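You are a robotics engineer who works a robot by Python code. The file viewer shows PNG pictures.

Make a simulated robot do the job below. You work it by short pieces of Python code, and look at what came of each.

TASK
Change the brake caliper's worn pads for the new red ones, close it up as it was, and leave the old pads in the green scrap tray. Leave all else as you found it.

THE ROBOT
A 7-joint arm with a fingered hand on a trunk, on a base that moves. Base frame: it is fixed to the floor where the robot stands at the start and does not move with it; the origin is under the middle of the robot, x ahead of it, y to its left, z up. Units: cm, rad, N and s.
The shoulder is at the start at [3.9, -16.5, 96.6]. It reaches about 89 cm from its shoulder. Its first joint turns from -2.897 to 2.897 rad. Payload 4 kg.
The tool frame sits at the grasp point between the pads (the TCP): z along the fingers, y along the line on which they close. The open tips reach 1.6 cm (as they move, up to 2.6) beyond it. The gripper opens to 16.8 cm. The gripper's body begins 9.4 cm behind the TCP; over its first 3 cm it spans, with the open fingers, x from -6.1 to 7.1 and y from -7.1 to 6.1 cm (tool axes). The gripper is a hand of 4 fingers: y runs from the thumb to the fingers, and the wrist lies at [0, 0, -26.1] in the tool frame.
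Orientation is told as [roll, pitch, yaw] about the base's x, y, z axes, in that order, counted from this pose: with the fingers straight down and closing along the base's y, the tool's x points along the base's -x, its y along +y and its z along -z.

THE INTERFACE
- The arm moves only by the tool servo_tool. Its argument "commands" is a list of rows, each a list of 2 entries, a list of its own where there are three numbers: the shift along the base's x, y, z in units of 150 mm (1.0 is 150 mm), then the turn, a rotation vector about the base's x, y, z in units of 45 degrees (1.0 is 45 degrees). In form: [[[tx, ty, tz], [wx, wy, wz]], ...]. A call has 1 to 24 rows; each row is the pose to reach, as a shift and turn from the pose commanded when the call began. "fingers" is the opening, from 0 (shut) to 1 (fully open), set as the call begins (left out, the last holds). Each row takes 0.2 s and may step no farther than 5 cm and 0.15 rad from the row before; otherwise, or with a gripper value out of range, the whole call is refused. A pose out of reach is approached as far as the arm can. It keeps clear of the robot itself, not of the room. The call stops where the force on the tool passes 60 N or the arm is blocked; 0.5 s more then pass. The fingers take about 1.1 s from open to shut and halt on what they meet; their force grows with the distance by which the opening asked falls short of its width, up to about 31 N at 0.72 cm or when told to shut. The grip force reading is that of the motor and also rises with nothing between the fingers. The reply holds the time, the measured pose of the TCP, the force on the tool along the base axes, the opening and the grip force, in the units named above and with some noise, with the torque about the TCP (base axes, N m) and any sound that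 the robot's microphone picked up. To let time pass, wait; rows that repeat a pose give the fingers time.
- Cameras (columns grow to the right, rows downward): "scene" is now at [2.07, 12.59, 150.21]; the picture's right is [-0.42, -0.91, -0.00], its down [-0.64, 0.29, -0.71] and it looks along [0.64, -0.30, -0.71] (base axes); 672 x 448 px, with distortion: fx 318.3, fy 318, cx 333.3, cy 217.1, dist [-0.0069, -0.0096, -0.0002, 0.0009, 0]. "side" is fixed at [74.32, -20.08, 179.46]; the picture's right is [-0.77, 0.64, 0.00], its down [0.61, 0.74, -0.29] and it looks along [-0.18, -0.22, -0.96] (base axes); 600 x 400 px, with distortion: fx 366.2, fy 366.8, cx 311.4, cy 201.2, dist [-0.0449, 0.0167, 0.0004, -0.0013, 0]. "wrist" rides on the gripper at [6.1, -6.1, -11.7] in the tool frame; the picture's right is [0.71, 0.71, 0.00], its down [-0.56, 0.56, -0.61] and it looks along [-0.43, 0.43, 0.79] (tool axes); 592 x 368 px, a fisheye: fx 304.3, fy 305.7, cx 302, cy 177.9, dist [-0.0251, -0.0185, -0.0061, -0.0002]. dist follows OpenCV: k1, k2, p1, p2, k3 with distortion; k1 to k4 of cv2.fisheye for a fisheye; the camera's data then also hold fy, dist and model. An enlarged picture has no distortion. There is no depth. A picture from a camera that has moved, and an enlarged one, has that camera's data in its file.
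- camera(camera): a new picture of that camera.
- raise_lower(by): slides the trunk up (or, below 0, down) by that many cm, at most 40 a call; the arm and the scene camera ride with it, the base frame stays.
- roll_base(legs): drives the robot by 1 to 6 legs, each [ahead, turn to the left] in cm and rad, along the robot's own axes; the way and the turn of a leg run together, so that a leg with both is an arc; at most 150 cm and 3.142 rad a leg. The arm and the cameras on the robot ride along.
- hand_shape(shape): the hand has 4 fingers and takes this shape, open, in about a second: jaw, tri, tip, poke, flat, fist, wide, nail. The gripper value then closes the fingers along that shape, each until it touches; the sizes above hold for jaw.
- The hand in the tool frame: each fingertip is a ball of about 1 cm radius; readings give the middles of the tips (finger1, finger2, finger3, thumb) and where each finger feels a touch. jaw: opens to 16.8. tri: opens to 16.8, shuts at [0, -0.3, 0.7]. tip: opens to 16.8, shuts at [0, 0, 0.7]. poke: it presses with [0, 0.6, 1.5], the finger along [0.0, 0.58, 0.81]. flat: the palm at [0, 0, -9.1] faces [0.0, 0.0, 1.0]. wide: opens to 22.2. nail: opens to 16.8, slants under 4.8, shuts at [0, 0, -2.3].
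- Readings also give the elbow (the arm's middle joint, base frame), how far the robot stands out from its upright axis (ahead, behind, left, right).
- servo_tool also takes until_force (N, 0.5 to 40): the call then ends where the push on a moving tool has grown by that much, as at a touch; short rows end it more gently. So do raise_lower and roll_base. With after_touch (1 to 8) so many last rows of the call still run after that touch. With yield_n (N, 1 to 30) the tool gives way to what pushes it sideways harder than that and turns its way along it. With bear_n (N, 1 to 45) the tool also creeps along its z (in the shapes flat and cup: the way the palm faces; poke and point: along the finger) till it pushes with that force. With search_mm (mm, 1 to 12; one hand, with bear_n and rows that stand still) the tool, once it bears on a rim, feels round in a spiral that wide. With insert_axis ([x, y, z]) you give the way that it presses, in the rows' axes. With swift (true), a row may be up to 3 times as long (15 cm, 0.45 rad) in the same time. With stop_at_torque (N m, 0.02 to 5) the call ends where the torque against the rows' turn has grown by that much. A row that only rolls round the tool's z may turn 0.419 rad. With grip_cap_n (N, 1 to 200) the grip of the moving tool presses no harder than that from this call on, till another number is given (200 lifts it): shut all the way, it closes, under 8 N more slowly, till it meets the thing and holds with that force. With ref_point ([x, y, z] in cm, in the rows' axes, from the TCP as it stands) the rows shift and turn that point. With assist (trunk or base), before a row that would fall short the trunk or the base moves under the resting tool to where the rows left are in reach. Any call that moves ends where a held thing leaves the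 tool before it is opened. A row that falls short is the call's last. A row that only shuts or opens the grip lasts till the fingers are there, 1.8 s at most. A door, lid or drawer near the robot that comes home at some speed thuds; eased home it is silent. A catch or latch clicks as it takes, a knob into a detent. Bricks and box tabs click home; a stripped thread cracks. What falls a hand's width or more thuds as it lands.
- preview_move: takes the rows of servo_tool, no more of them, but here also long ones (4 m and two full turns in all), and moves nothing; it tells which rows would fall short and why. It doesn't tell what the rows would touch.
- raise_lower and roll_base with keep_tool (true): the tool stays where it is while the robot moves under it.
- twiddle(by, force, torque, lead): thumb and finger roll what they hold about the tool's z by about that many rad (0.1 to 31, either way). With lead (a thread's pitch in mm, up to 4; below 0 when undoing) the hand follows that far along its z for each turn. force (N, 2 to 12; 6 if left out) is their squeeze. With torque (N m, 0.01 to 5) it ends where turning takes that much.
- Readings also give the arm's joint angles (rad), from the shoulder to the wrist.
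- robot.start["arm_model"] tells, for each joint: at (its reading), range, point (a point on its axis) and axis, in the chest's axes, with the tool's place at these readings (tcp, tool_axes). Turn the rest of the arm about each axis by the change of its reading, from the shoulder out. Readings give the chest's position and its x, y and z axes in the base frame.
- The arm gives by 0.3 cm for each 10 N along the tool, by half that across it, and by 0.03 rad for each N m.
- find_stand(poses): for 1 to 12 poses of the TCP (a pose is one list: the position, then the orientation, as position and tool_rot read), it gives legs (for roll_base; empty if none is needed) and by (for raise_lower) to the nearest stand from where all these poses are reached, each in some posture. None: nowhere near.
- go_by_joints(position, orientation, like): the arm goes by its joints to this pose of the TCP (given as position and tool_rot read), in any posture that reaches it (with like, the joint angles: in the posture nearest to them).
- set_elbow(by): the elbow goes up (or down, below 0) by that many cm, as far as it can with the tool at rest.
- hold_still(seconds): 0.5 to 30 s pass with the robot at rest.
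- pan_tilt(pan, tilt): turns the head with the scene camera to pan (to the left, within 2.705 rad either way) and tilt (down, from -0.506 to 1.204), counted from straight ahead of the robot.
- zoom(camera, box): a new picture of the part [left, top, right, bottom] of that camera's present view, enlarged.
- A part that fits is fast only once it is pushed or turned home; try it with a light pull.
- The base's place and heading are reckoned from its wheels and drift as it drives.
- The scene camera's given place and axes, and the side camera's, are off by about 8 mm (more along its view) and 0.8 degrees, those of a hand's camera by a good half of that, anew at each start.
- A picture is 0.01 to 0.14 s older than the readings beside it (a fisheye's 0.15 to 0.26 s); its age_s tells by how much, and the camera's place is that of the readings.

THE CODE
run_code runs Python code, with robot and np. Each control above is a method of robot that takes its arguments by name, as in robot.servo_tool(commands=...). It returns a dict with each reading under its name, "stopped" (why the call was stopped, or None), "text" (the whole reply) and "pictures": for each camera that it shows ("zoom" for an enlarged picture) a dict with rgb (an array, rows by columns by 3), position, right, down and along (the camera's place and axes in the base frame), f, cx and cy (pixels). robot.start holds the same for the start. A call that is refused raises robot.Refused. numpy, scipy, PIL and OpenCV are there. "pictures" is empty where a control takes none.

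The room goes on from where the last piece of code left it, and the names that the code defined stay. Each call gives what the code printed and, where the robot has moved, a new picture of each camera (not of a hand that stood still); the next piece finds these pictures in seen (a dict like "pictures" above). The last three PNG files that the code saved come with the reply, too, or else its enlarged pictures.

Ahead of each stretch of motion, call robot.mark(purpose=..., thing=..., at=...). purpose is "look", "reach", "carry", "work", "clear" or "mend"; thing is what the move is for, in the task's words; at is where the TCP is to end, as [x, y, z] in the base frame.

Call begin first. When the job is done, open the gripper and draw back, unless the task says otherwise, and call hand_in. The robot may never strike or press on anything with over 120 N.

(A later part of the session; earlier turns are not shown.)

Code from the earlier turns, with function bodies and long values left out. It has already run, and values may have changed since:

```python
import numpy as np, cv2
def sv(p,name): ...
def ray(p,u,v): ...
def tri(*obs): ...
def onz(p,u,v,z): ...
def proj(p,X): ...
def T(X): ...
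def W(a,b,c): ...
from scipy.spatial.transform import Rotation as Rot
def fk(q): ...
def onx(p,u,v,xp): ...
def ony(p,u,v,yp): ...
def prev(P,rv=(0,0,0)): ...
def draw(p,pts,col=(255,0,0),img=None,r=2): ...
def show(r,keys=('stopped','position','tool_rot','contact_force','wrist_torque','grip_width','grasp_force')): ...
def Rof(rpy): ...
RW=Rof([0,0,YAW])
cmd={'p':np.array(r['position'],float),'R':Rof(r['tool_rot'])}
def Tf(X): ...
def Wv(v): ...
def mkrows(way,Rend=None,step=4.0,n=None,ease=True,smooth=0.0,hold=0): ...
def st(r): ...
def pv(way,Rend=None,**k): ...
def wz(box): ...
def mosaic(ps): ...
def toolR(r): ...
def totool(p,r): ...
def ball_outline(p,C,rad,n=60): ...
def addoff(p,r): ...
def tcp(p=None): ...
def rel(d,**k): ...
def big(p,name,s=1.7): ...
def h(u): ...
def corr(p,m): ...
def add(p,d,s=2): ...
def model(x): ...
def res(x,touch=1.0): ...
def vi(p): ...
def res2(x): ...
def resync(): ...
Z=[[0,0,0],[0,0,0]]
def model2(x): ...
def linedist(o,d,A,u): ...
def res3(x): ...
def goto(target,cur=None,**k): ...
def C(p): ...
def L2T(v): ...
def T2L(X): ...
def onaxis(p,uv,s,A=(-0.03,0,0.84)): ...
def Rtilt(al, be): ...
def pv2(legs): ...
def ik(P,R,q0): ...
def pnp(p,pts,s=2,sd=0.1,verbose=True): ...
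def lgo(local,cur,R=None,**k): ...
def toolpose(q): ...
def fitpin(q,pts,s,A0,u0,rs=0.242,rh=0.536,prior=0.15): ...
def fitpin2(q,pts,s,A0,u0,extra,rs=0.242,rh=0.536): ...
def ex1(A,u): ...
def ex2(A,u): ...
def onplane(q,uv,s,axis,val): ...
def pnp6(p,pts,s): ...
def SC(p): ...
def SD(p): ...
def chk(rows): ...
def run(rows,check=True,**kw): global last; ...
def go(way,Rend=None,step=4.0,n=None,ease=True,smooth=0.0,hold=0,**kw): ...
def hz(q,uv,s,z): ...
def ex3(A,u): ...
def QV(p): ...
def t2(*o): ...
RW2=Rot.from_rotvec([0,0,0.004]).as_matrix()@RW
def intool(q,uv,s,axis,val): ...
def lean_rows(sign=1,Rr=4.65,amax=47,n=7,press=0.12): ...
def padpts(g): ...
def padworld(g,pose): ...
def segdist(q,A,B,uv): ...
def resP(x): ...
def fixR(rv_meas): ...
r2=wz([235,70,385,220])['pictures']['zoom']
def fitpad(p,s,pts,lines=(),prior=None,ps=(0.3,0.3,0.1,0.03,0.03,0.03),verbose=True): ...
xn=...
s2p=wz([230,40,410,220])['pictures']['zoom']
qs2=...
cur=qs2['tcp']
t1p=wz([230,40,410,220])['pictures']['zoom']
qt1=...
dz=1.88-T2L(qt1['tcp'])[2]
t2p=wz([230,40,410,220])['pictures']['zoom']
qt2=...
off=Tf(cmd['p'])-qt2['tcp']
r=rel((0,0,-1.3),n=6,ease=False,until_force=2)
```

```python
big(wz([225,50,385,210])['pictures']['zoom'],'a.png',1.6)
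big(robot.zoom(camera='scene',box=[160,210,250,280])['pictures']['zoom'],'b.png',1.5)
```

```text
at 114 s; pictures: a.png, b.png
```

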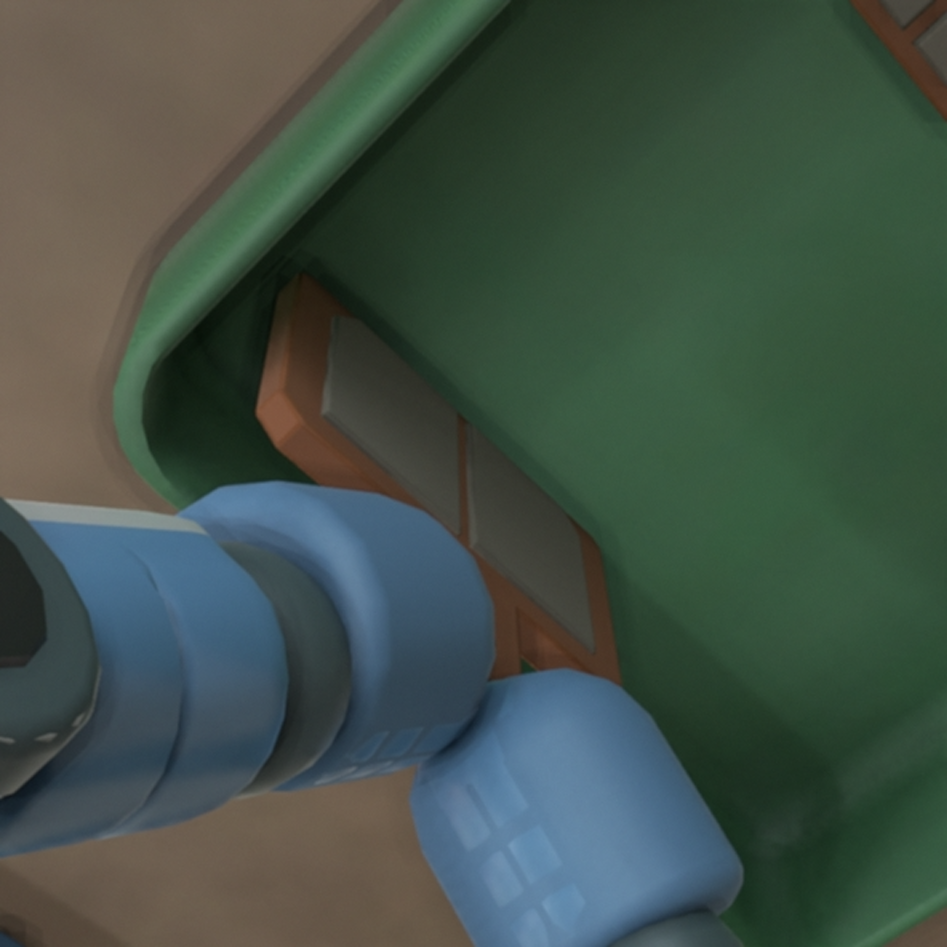

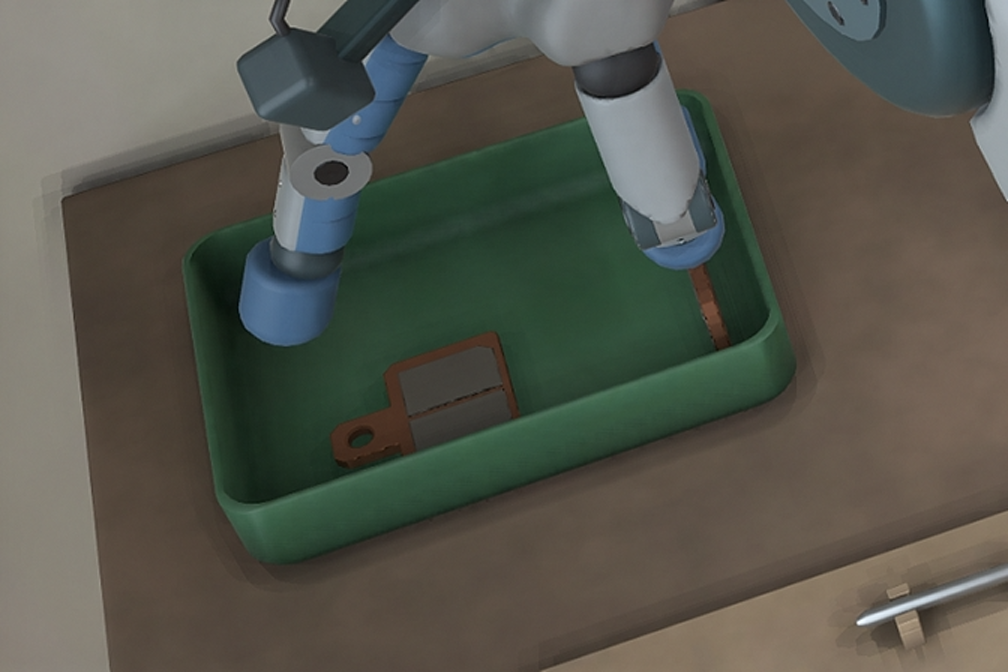

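```python
r=run(lean_rows(Rr=5.2,amax=42,n=6,press=0.0),until_force=9)
print(r['fingertips'])
robot.mark(purpose='clear',thing='worn pad (right)',at=list(Wv(Tf(cmd['p'])+[-0.4,0,2.6]).round(1)))
r=run([Z,Z,[[0,0,0.8/15],[0,0,0]],[list(W(-0.4,0,2.6)/15),[0,0,0]]],fingers=0.16)
robot.mark(purpose='reach',thing='new red pad (for the right slot)',at=list(W(58.5,-14.15,91.2).round(1)))
fixR(Tf(Rot.from_matrix(Rof(r['tool_rot'])@RW.T).as_rotvec()))
RG=Rot.from_rotvec(Wv([-0.03,0,-0.02])).as_matrix()@RW
r=go([(76,-6,95.5),(60,-13.5,96.2),(58.6,-14.2,94.8),(58.6,-14.2,92.9)],RG,step=3.8,smooth=2,hold=2)
print(r['fingertips'],tcp())
u1=wz([230,40,410,220])['pictures']['zoom'];big(u1,'a.png',2.3)
b=robot.zoom(camera='side',box=[235,265,345,365])['pictures']['zoom'];big(b,'b.png',1.3)
```

```text
t 116.3 stop: stopped in row 7: the held thing left the tool; the commanded pose is now the measured one | T [80.66 -5.27 90.88] cmd [80.67 -5.23 90.9 ] rot [0.003 0.004 0.004] F [0.  0.  0.4] M [0.02 0.01 0.02] w 0.82 g 0.0
    joints allow a turn about the tool's z of : [2.793, -4.189]
    stopped in row 7 : the held thing left the tool; the commanded pose is now the measured one
[[12.31, 0.04, -1.14], [0.02, 1.23, 0.61], [-12.3, 0.01, -1.13], [0.02, -1.35, 0.71]]
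t 118.7 stop: None | T [80.22 -5.32 93.72] cmd [80.27 -5.23 93.5 ] rot [0.003 0.006 0.004] F [-0.5  0.5  0.1] M [ 0.01 -0.01 -0.03] w 2.71 g 0.1
    joints allow a turn about the tool's z of : [2.793, -4.189]
t 121.1 stop: None | T [ 58.6  -14.39  93.02] cmd [ 58.6 -14.2  92.9] rot [-0.002 -0.031 -0.023] F [-0.2  1.9  0.3] M [-0.01 -0.    0.  ] w 2.71 g 0.1
    mean force : [0.28, 0.28, -0.35]
    joints allow a turn about the tool's z of : [2.793, -3.491]
[[12.37, 0.0, -1.13], [0.02, 2.3, 0.57], [-12.38, -0.03, -1.14], [-0.07, -2.27, 0.73]] (array([ 58.605, -14.367,  93.192]), array([-0.0322,  0.0003, -0.0213]))
at 121 s; pictures: scene, wrist, side, a.png, b.png
```

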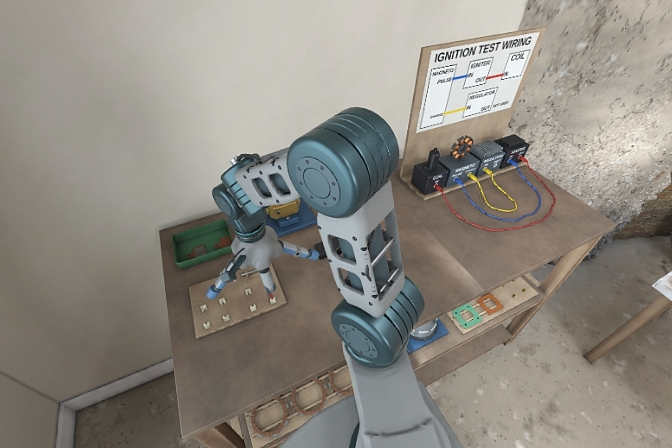

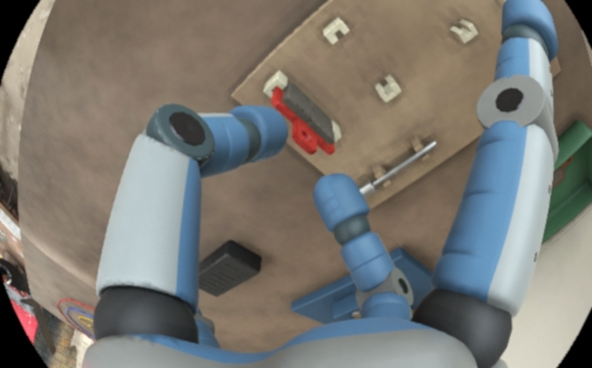

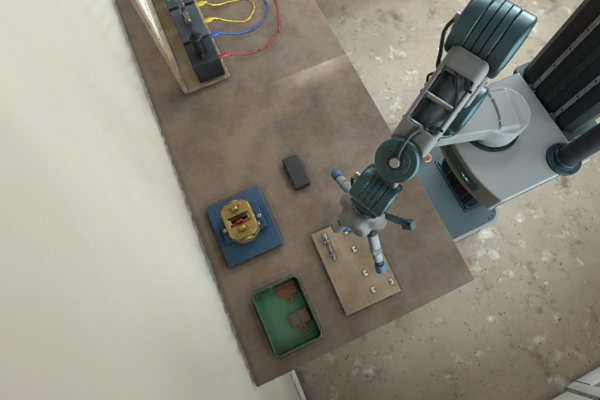

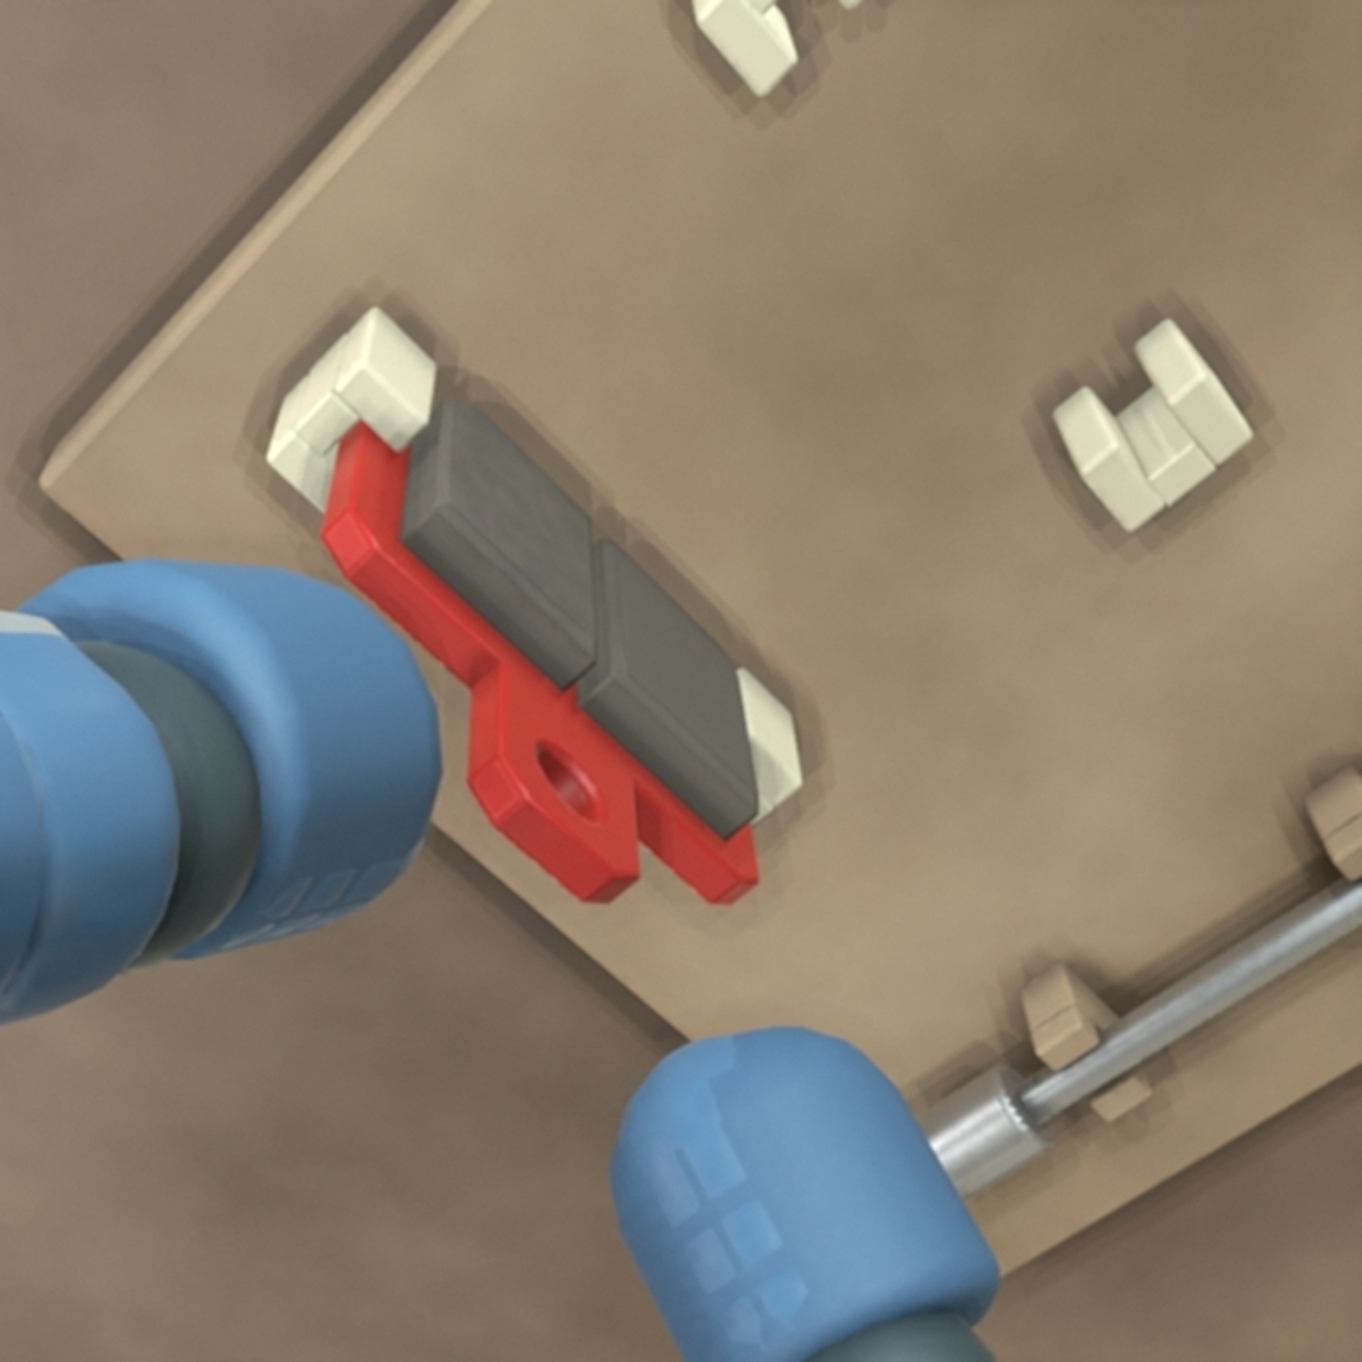

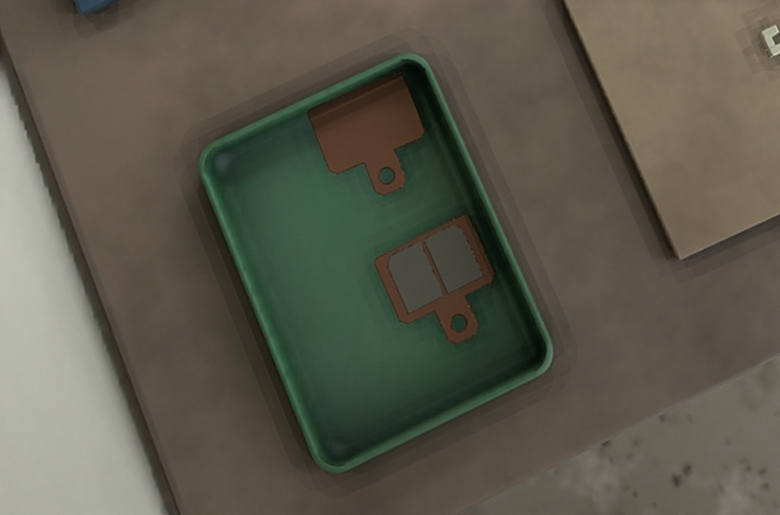

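```python
xu,Wu=fitpad(u1,2.3,{'chn+':(499,757),'topn+':(526,800),'topf+':(614,878),'chf+':(639,878),'rootn+':(498,660),'rootf+':(635,778),'shn+':(377,547),'lon+':(355,511),'shf+':(739,877),'lof+':(759,881),'chn-':(468,783),'topn-':(495,827),'topf-':(583,903),'shn-':(348,578),'lon-':(323,538),'shf-':(711,904),'rootn-':(470,685)},
   prior=[0,0.2,-2.0,0,0,0],ps=(0.3,0.3,0.12,0.02,0.01,0.02))
print(Tf(Wu['topn+']+Wu['topf-'])/2)
P,R=toolpose(C(u1));B=R@np.array([[0,1,0],[1,0,0],[0,0,-1.]])
d=Tf(B@(xu[:3]-np.array([-0.05,0.0,-0.10]))); print(d)
c0=Tf(cmd['p'])
rows=mkrows([c0+d+[0,0,1.1],c0+d+[0,0,0.4]],n=3,smooth=0.3)
dd=np.array(rows[-1][0]); rows+=[[list(dd+[0,0,-0.4*i/4/15]),rows[-1][1]] for i in (1,2,3,4)]; rows+=[rows[-1]]*2
r=run(rows,until_force=2.5,fingers=0.135)
u2=wz([235,70,385,220])['pictures']['zoom'];big(u2,'b.png',2); print(tcp(u2),r['fingertips'])
```

```text
pad in hand [-0.116  0.284 -1.936  0.013 -0.003 -0.001] res [ 0.4 -0.3  0.1 -0.4  0.5 -0.4 -0.1  0.   1.7  0.8 -0.9  0.7  0.2  0.5 -0.6 -0.9  0.3  0.3 -0.2 -0.7 -0.1  0.5 -0.7 -0.1 -0.2  0.1 -0.3 -0.1  0.1 -0.  -0.5 -1.   0.9
  1.5 -0.4  0.3  0.5  0.7 -0.3 -0. ]
[ 58.49425986 -14.14398096  91.24837243]
[-0.0607164   0.2256504  -1.84368544]
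t 122.7 stop: stopped in row 5: the force on the tool changed by as much as was asked; the commanded pose now lies on the row's line, as far along as the tool got | T [ 58.55 -14.13  91.48] cmd [ 58.55 -14.15  91.51] rot [-0.002 -0.031 -0.023] F [-1.1 -0.  -0.5] M [-0.02  0.   -0.03] w 2.29 g 0.0
    joints allow a turn about the tool's z of : [2.793, -3.491]
    stopped in row 5 : the force on the tool changed by as much as was asked; the commanded pose now lies on the row's line, as far along as the tool got
(array([ 58.537, -14.166,  91.546]), array([-0.0316,  0.0006, -0.0228])) [[12.4, -0.03, -1.33], [0.03, 2.14, 0.73], [-12.42, 0.01, -1.33], [-0.06, -2.1, 0.73]]
at 123 s; pictures: scene, wrist, side, b.png
```

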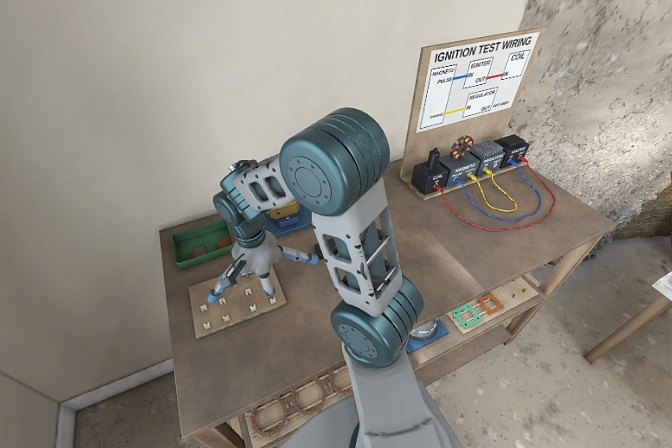

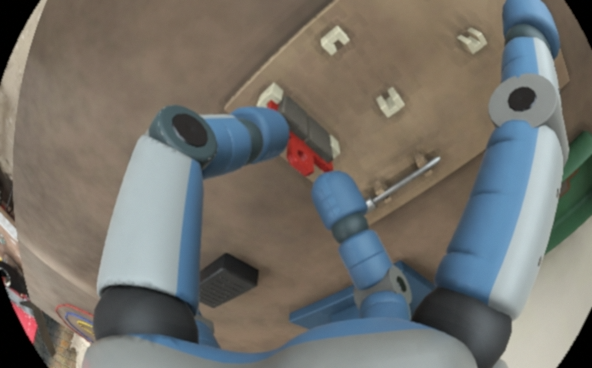

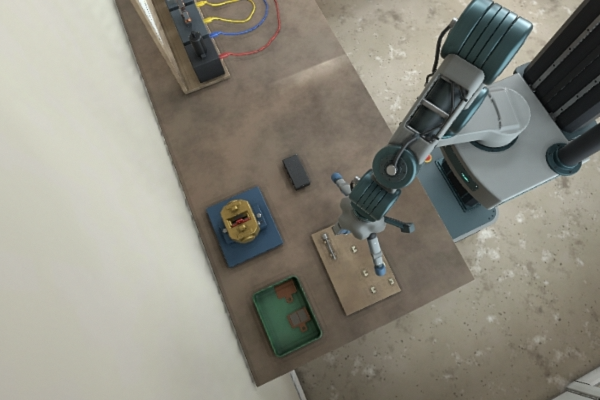

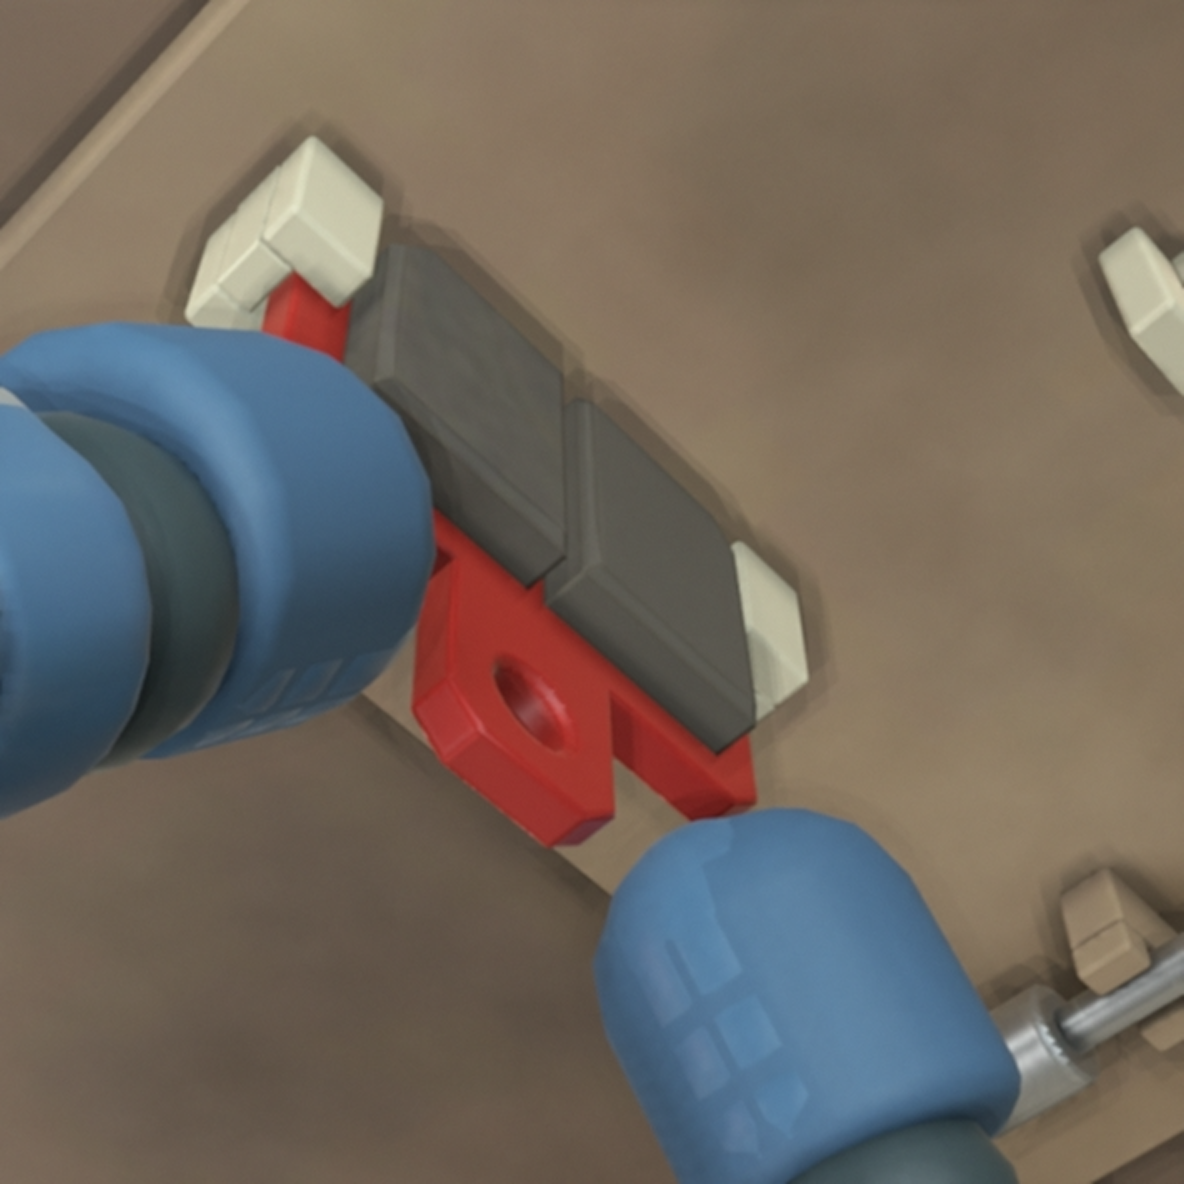

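```python
xu2,Wu2=fitpad(u2,2,{'chn+':(451,673),'topn+':(484,730),'topf+':(585,817),'chf+':(615,815),'rootn+':(455,558),'rootf+':(609,691),'shf+':(733,802),'lof+':(756,802),'chn-':(412,710),'topn-':(446,765),'topf-':(548,846),'shf-':(692,821)},
   prior=[0,0,-0.2,0.01,0,0],ps=(0.3,0.3,0.2,0.02,0.01,0.02))
# same measure for the first new pad, and scale check from holder features
print(xn.round(3))
for p,s,uvs in ((u2,2,[(312,137),(808,678)]),(r2,2,[(322,127),(825,668)])):
    P,R=toolpose(C(p)); print(tcp(p)[0],[hz(C(p),uv,s,zz) for uv,zz in zip(uvs,(86.0,87.2))])
```

```text
pad in hand [-0.148 -0.009 -0.341  0.003 -0.001 -0.01 ] res [ 0.2  1.9 -0.8 -0.3  1.   0.2 -0.   0.3  0.4 -0.1 -0.6 -0.1 -0.1 -0.5 -0.7 -0.9  0.4 -0.1 -1.2 -1.7  0.2  0.4  2.   2.2 -0.5 -0.  -0.7 -0.3 -0.1 -0.5]
[-0.168  0.117 -0.209 -0.003 -0.003 -0.011]
[ 58.537 -14.166  91.546] [array([ 55.63, -13.71,  86.  ]), array([ 61.43, -13.88,  87.2 ])]
[58.697 -9.513 91.359] [array([55.75, -8.61, 86.  ]), array([61.5 , -8.74, 87.2 ])]
at 123 s; pictures: none, as the robot has not moved
```

```python
r=rel((-0.04,0.03,-0.27),n=3,ease=False,hold=2,until_force=4)
u3=wz([235,70,385,220])['pictures']['zoom'];big(u3,'b.png',2); print(tcp(u3),r['fingertips'])
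```

```text
t 123.8 stop: None | T [ 58.43 -14.    91.27] cmd [ 58.51 -14.12  91.24] rot [-0.002 -0.031 -0.023] F [ 0.5 -0.2  0.1] M [ 0.01 -0.02  0.02] w 2.22 g 0.1
    mean force : [-0.43, 0.37, 0.17]
    joints allow a turn about the tool's z of : [2.793, -3.491]
(array([ 58.43 , -13.916,  91.408]), array([-0.0321,  0.0028, -0.0229])) [[12.4, -0.03, -1.33], [0.03, 2.14, 0.73], [-12.42, 0.01, -1.33], [-0.06, -2.1, 0.73]]
at 124 s; pictures: scene, wrist, side, b.png
```

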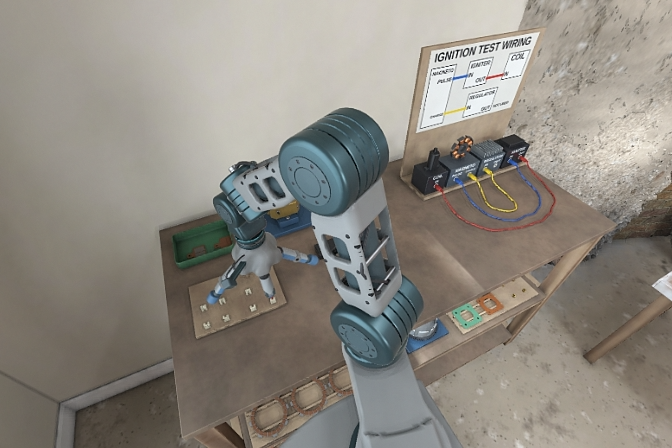

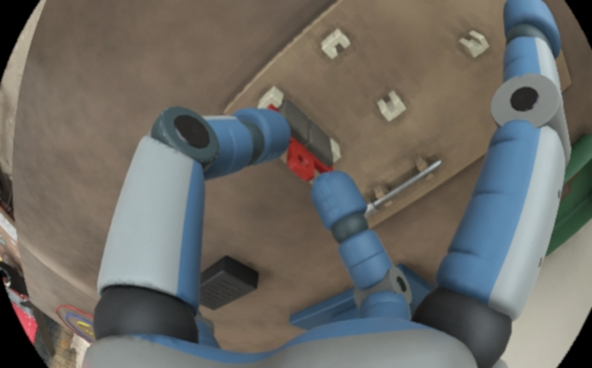

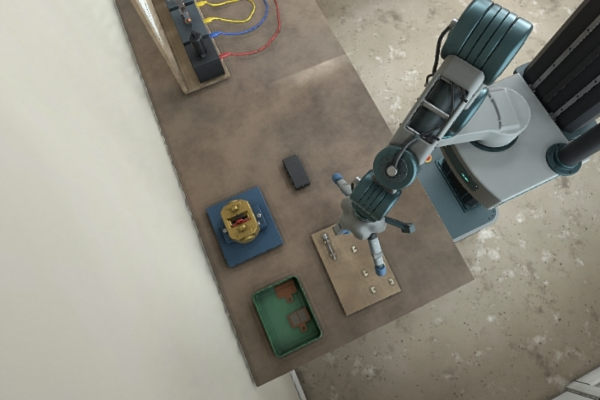

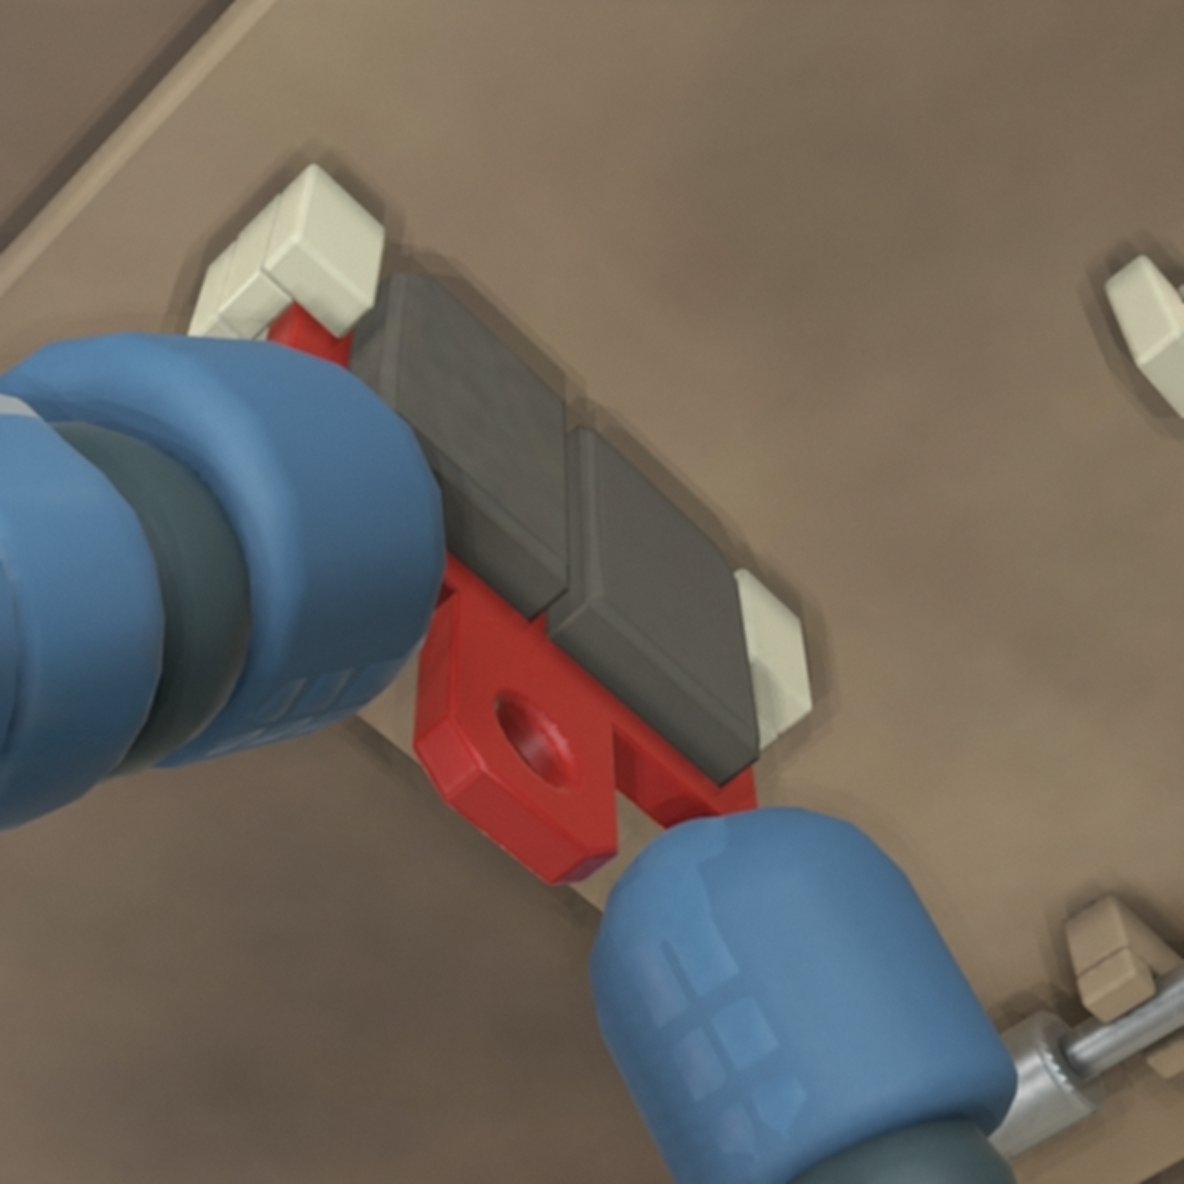

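```python
xu3,Wu3=fitpad(u3,2,{'chn+':(453,710),'topn+':(486,768),'topf+':(589,856),'chf+':(618,853),'rootn+':(457,591),'rootf+':(613,723),'chn-':(414,748),'topn-':(448,804),'topf-':(551,885)},
   prior=[-0.1,-0.03,-0.08,0.003,0,-0.01],ps=(0.3,0.3,0.07,0.01,0.005,0.01))
r=rel((0,float(np.clip(xu3[1],-0.1,0.1))*0.7,0),n=1,hold=5,fingers=0.05,grip_cap_n=10)
print(r['fingertips'])
u4=wz([235,70,385,220])['pictures']['zoom'];big(u4,'a.png',2)
```

```text
pad in hand [-0.063 -0.07  -0.07   0.005  0.    -0.009] res [ 0.2  2.3 -0.6  0.   0.8 -0.1  0.3 -0.   0.4  0.  -0.8  0.2  0.2 -0.2 -1.2 -1.8  0.2  0.   0.1 -0.1  0.1  0.2  0.1  0.1]
t 125.9 stop: None | T [ 58.45 -14.01  91.24] cmd [ 58.51 -14.17  91.24] rot [-0.002 -0.031 -0.023] F [ 0.1 -0.5  0. ] M [ 0.03 -0.   -0.02] w 1.45 g 10.0
    mean force : [-0.03, -0.1, 0.11]
    touch : [None, [0.07, 0.93, 0.61], None, [0.01, -0.71, 0.53]]
    joints allow a turn about the tool's z of : [2.793, -3.491]
[[9.83, 0.01, 0.5], [-0.02, 1.59, 0.53], [-9.93, 0.01, 0.42], [-0.06, -1.39, 0.63]]
at 126 s; pictures: scene, wrist, side, a.png
```

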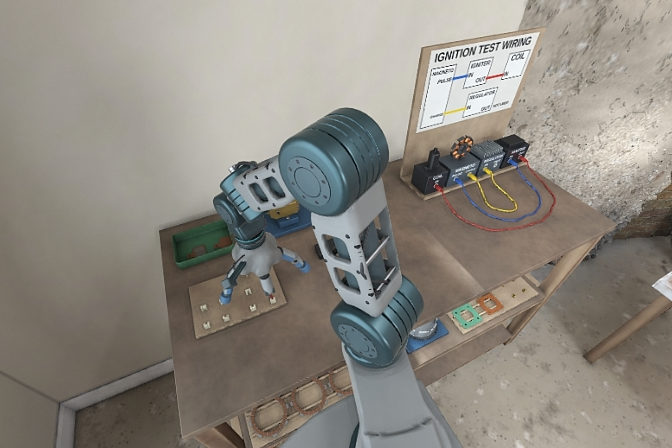

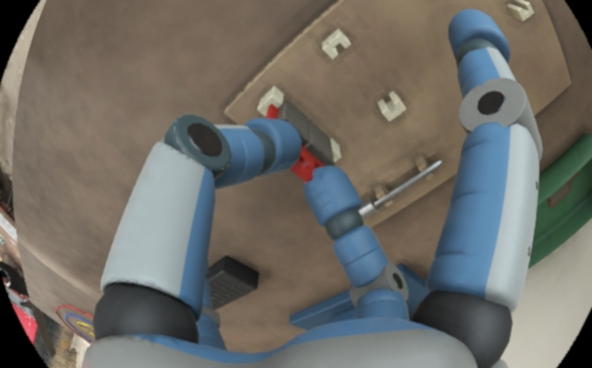

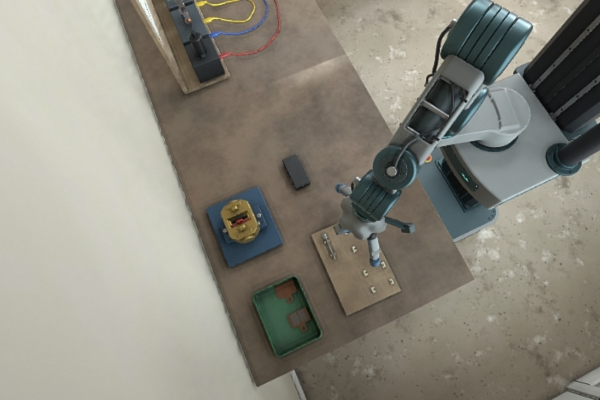

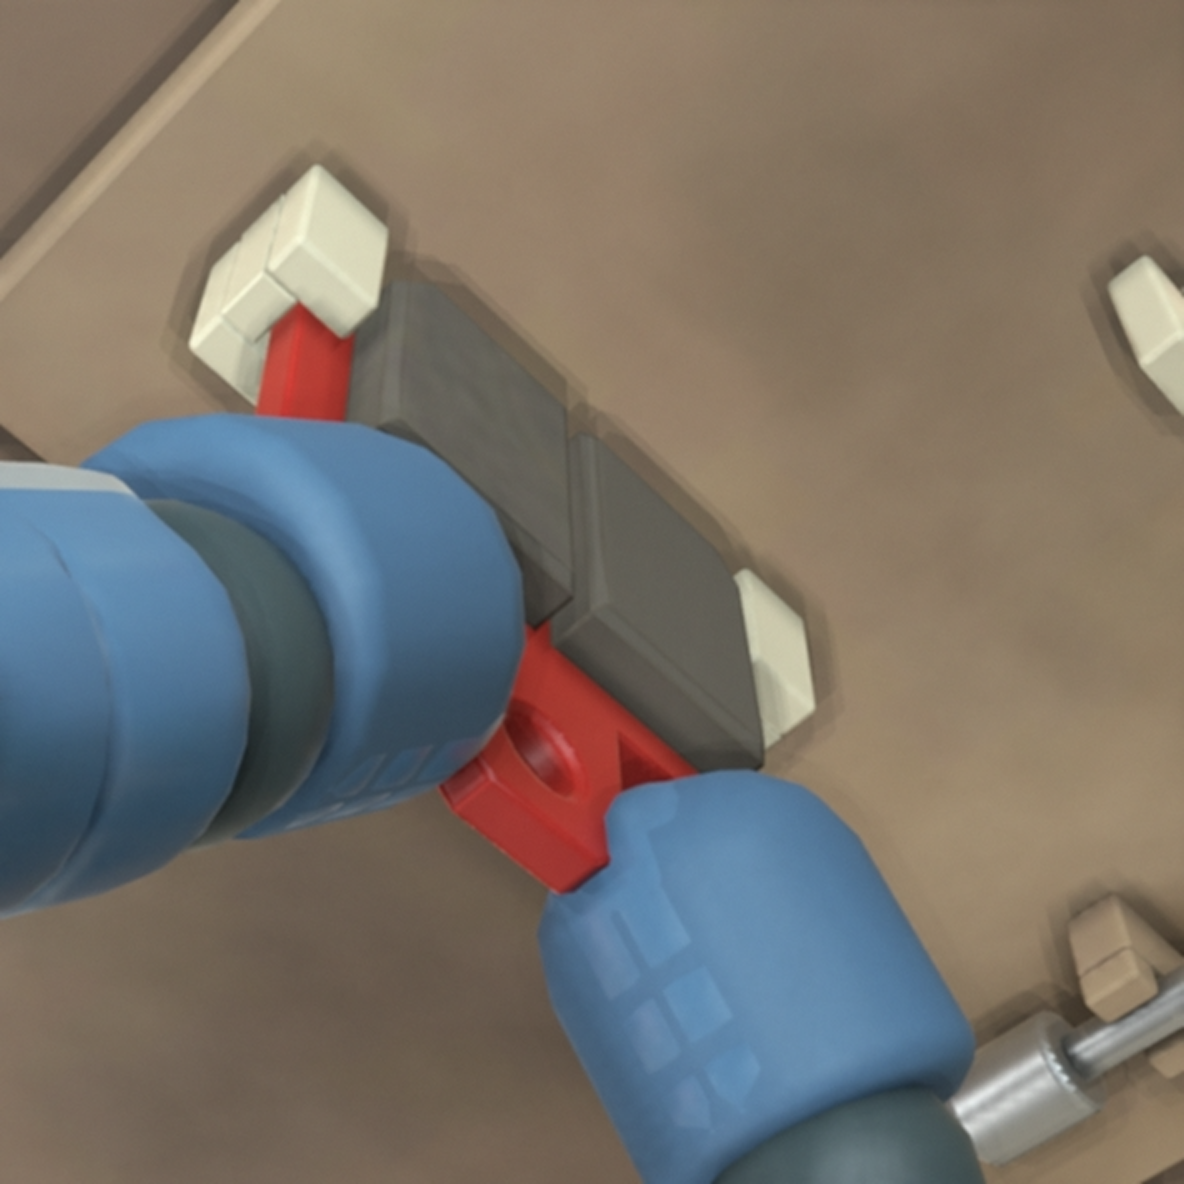

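```python
robot.mark(purpose='carry',thing='new red pad, into the right slot',at=list(Wv(L2T((-0.12,-0.95,1.8))).round(1)))
r=rel((0,0,1.8),n=4,ease=False,until_force=5)
assert r['stopped'] is None and r['grip_width']>1.25
off=np.array([0.05,-0.08,-0.08])
fixR([-0.0315,0.002,-0.023])
r=go([np.array(p)+off for p in [(59.5,-14.4,95.5),(65,-17,98.5),(76,-26.5,101),(82,-27.9,100.8),L2T((-0.13,-0.93,5.95))]],RW2,step=3.4,smooth=2,hold=3)
print(r['fingertips'],tcp())
v1=wz([230,40,410,220])['pictures']['zoom'];big(v1,'a.png',2.3)
a1=robot.zoom(camera='scene',box=[255,180,305,220])['pictures']['zoom'];big(a1,'b.png',1.7)
```

```text
t 127.1 stop: None | T [ 58.51 -14.    93.08] cmd [ 58.51 -14.17  93.04] rot [-0.002 -0.031 -0.021] F [-0.2 -1.6 -1.2] M [0.01 0.   0.  ] w 1.45 g 10.4
    touch : [None, [-0.03, 0.91, 0.63], None, [0.04, -0.71, 0.56]]
    joints allow a turn about the tool's z of : [2.793, -3.491]
t 130.5 stop: None | T [ 84.2  -27.75  99.31] cmd [ 84.21 -27.94  99.1 ] rot [ 0.003 -0.001  0.001] F [ 0.3  0.1 -2.1] M [0.03 0.01 0.01] w 1.44 g 10.1
    mean force : [0.32, -0.44, -0.7]
    touch : [None, [0.02, 0.87, 0.7], None, [-0.05, -0.72, 0.61]]
    joints allow a turn about the tool's z of : [3.316, -3.142]
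[[9.83, 0.01, 0.5], [-0.02, 1.59, 0.53], [-9.77, -0.09, 0.44], [-0.06, -1.39, 0.63]] (array([ 84.207, -27.758,  99.332]), array([-0.0009, -0.0026,  0.0024]))
at 130 s; pictures: scene, wrist, side, a.png, b.png
```

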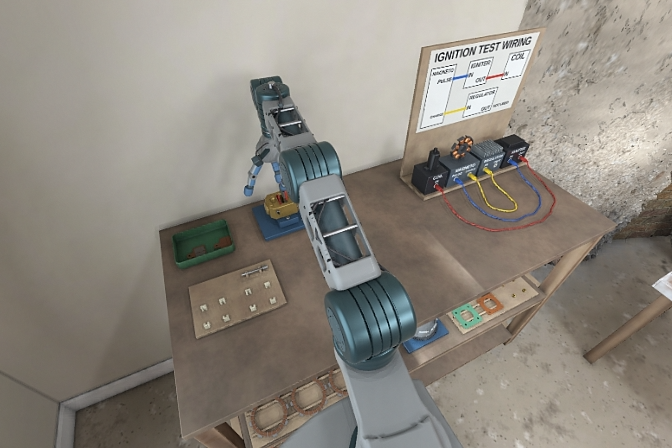

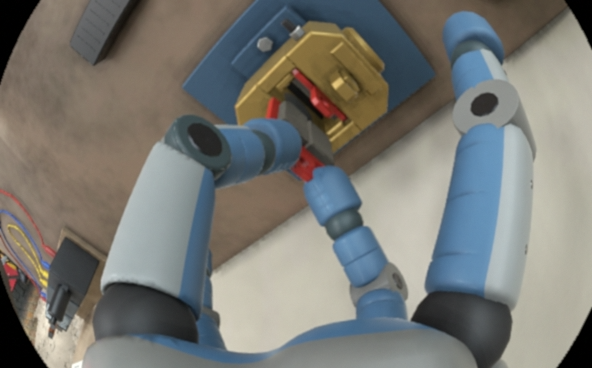

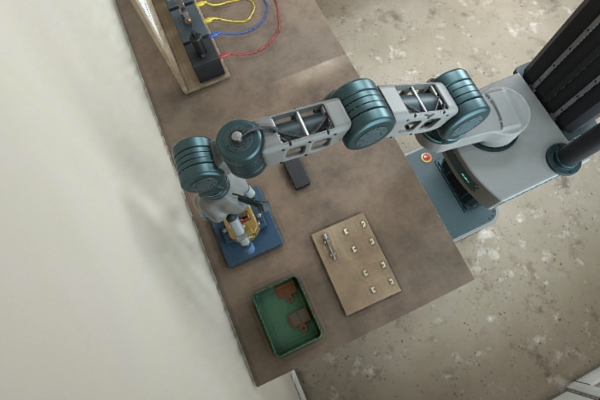

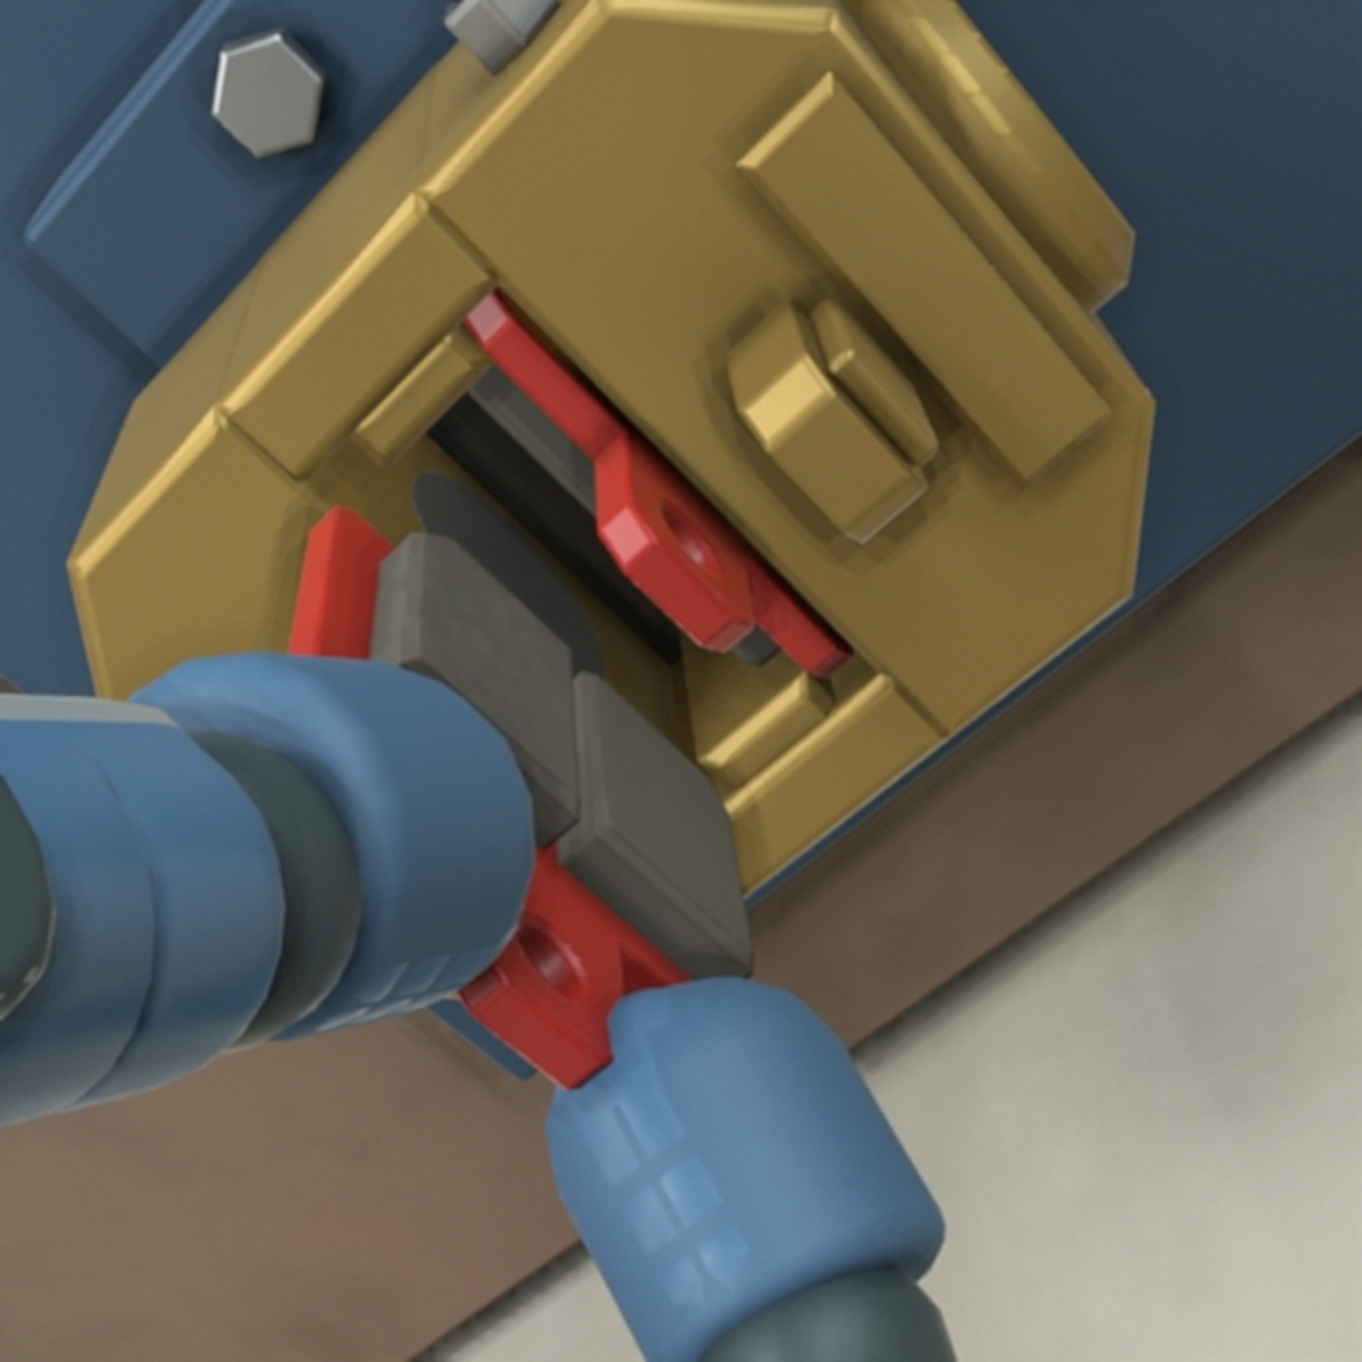

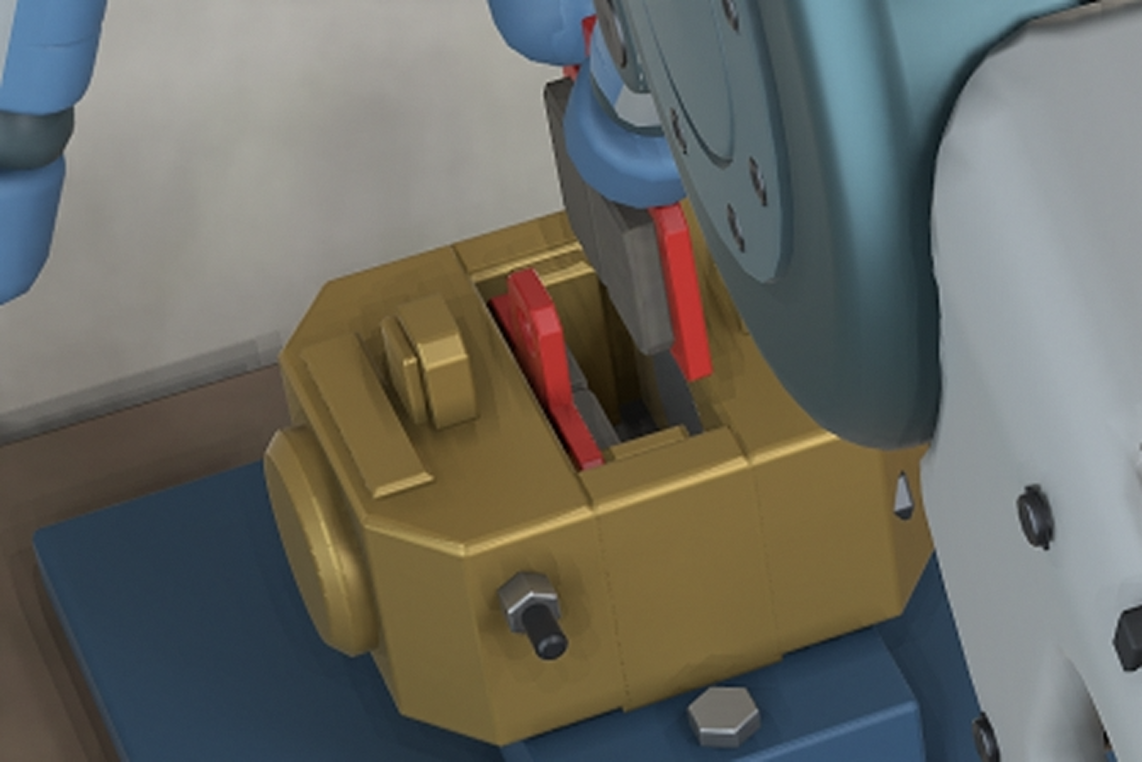

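```python
qv1=pnp(v1,dict(bolt=(268,94),snL=(424,197),snR=(222,416),tnR=(80,568),gLa=(829,76),gLb=(742,165),tcfL=(1153,401),tfL=(1132,598),sfL=(948,735),pfL=(884,677),pnL=(498,279),pnR=(301,481),lLc=(852,537),lLd=(917,480)),s=2.3)
xv,Wvv=fitpad(qv1,2.3,{'botn+':(341,506),'rootf+':(621,947),'topf-':(569,1089),'topf+':(607,1055),'topn+':(501,962),'topn-':(464,1000)},
  [('botn+','lon+',(320,652)),('botn-','lon-',(290,651)),('botn-','lon-',(315,526)),('botn+','botf+',(392,548))],prior=[0.03,-0.05,-0.07,0,0,0],ps=(0.07,0.07,0.08,0.05,0.02,0.02))
for k in ('botn+','botn-','botf+','botf-','topn+','topf+'): print(k,T2L(Tf(Wvv[k])).round(2))
xo,Wo=fitpad(qt2,2.3,{'botn+':(335,480),'botf+':(716,822),'rootf+':(620,914),'topf-':(572,1063),'topf+':(608,1028)},
  [('botn+','lon+',(314,650)),('botn-','lon-',(286,648)),('botn-','lon-',(309,502)),('botf+','lof+',(744,970))],prior=[0.05,0,-0.27,0,0,0],ps=(0.07,0.07,0.08,0.05,0.03,0.03))
for k in ('botn+','botn-','botf+','botf-'): print('old',k,T2L(Tf(Wo[k])).round(2))
d1=pnp6(a1,dict(tnL=(464,551),snL=(588,508),snR=(746,460),bolt=(724,712),tfL=(326,283),pnL=(576,473),sfL=(450,247),pnR=(728,425)),1.7)
qa1=dict(a1);qa1['position']=a1['position']+Wv(d1)
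print('scene: pad near bottom',onplane(qa1,(688,381),1.7,0,-2.5),onplane(qa1,(712,374),1.7,0,-2.5))
print('scene: rib',onplane(qa1,(681,427),1.7,0,-2.3),'pocket corner',onplane(qa1,(728,425),1.7,0,-2.68),'L pad',onplane(qa1,(579,468),1.7,0,-2.4),onplane(qa1,(604,461),1.7,0,-2.4))
```

```text
shift [-0.027 -0.009  0.048] TCP [ 84.18  -27.767  99.38 ] local [-0.109 -0.833  6.145] res [ 0.3 -0.2 -0.4  0.3  0.5 -1.9 -1.4  0.1 -0.2  1.1 -0.4 -0.2 -0.3  2.9 -0.8 -1.   1.   0.2  3.8 -0.   0.7 -1.3 -0.7 -0.3  0.3  0.1 -0.   1. ]
pad in hand [-0.029 -0.017 -0.06  -0.035 -0.029 -0.002] res [ 0.5 -0.5 -0.7 -1.1 -0.4 -2.  -1.2 -0.1  1.6  3.6  1.9  0.9  1.3 -0.6 -0.4  0.8 -0.8  0.5  0.1 -0.7 -1.4 -0.1]
botn+ [-2.43 -0.85  0.86]
botn- [-2.43 -1.2   0.87]
botf+ [ 2.48 -0.86  1.01]
botf- [ 2.48 -1.22  1.03]
topn+ [-0.63 -0.67  6.06]
topf+ [ 0.36 -0.67  6.09]
pad in hand [-0.001  0.006 -0.324 -0.024  0.007  0.007] res [-0.1 -0.3  0.1  0.1 -0.4  0.8  0.1 -1.5 -0.2  0.9 -0.  -0.4  0.4 -0.4 -0.7  0.1 -0.7 -0.5  0.2  0.2]
old botn+ [-2.53 -0.78  0.88]
old botn- [-2.53 -1.13  0.89]
old botf+ [ 2.38 -0.75  0.88]
old botf- [ 2.38 -1.11  0.89]
[ 0.54 -0.6   1.08] [-0.6 -0.8  2.2  1.5  0.3  2.  -3.7 -0.7  1.5 -3.1 -1.4  1.5  1.8 -3.  -0.2  2.4  0.5 -0.6  1.1]
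scene: pad near bottom [-2.5   -0.781  1.086] [-2.5   -1.175  1.082]
scene: rib [-2.3   -0.617  0.017] pocket corner [-2.68  -1.273  0.118] L pad [-2.4    1.111 -0.101] [-2.4    0.702 -0.112]
at 130 s; pictures: none, as the robot has not moved
```

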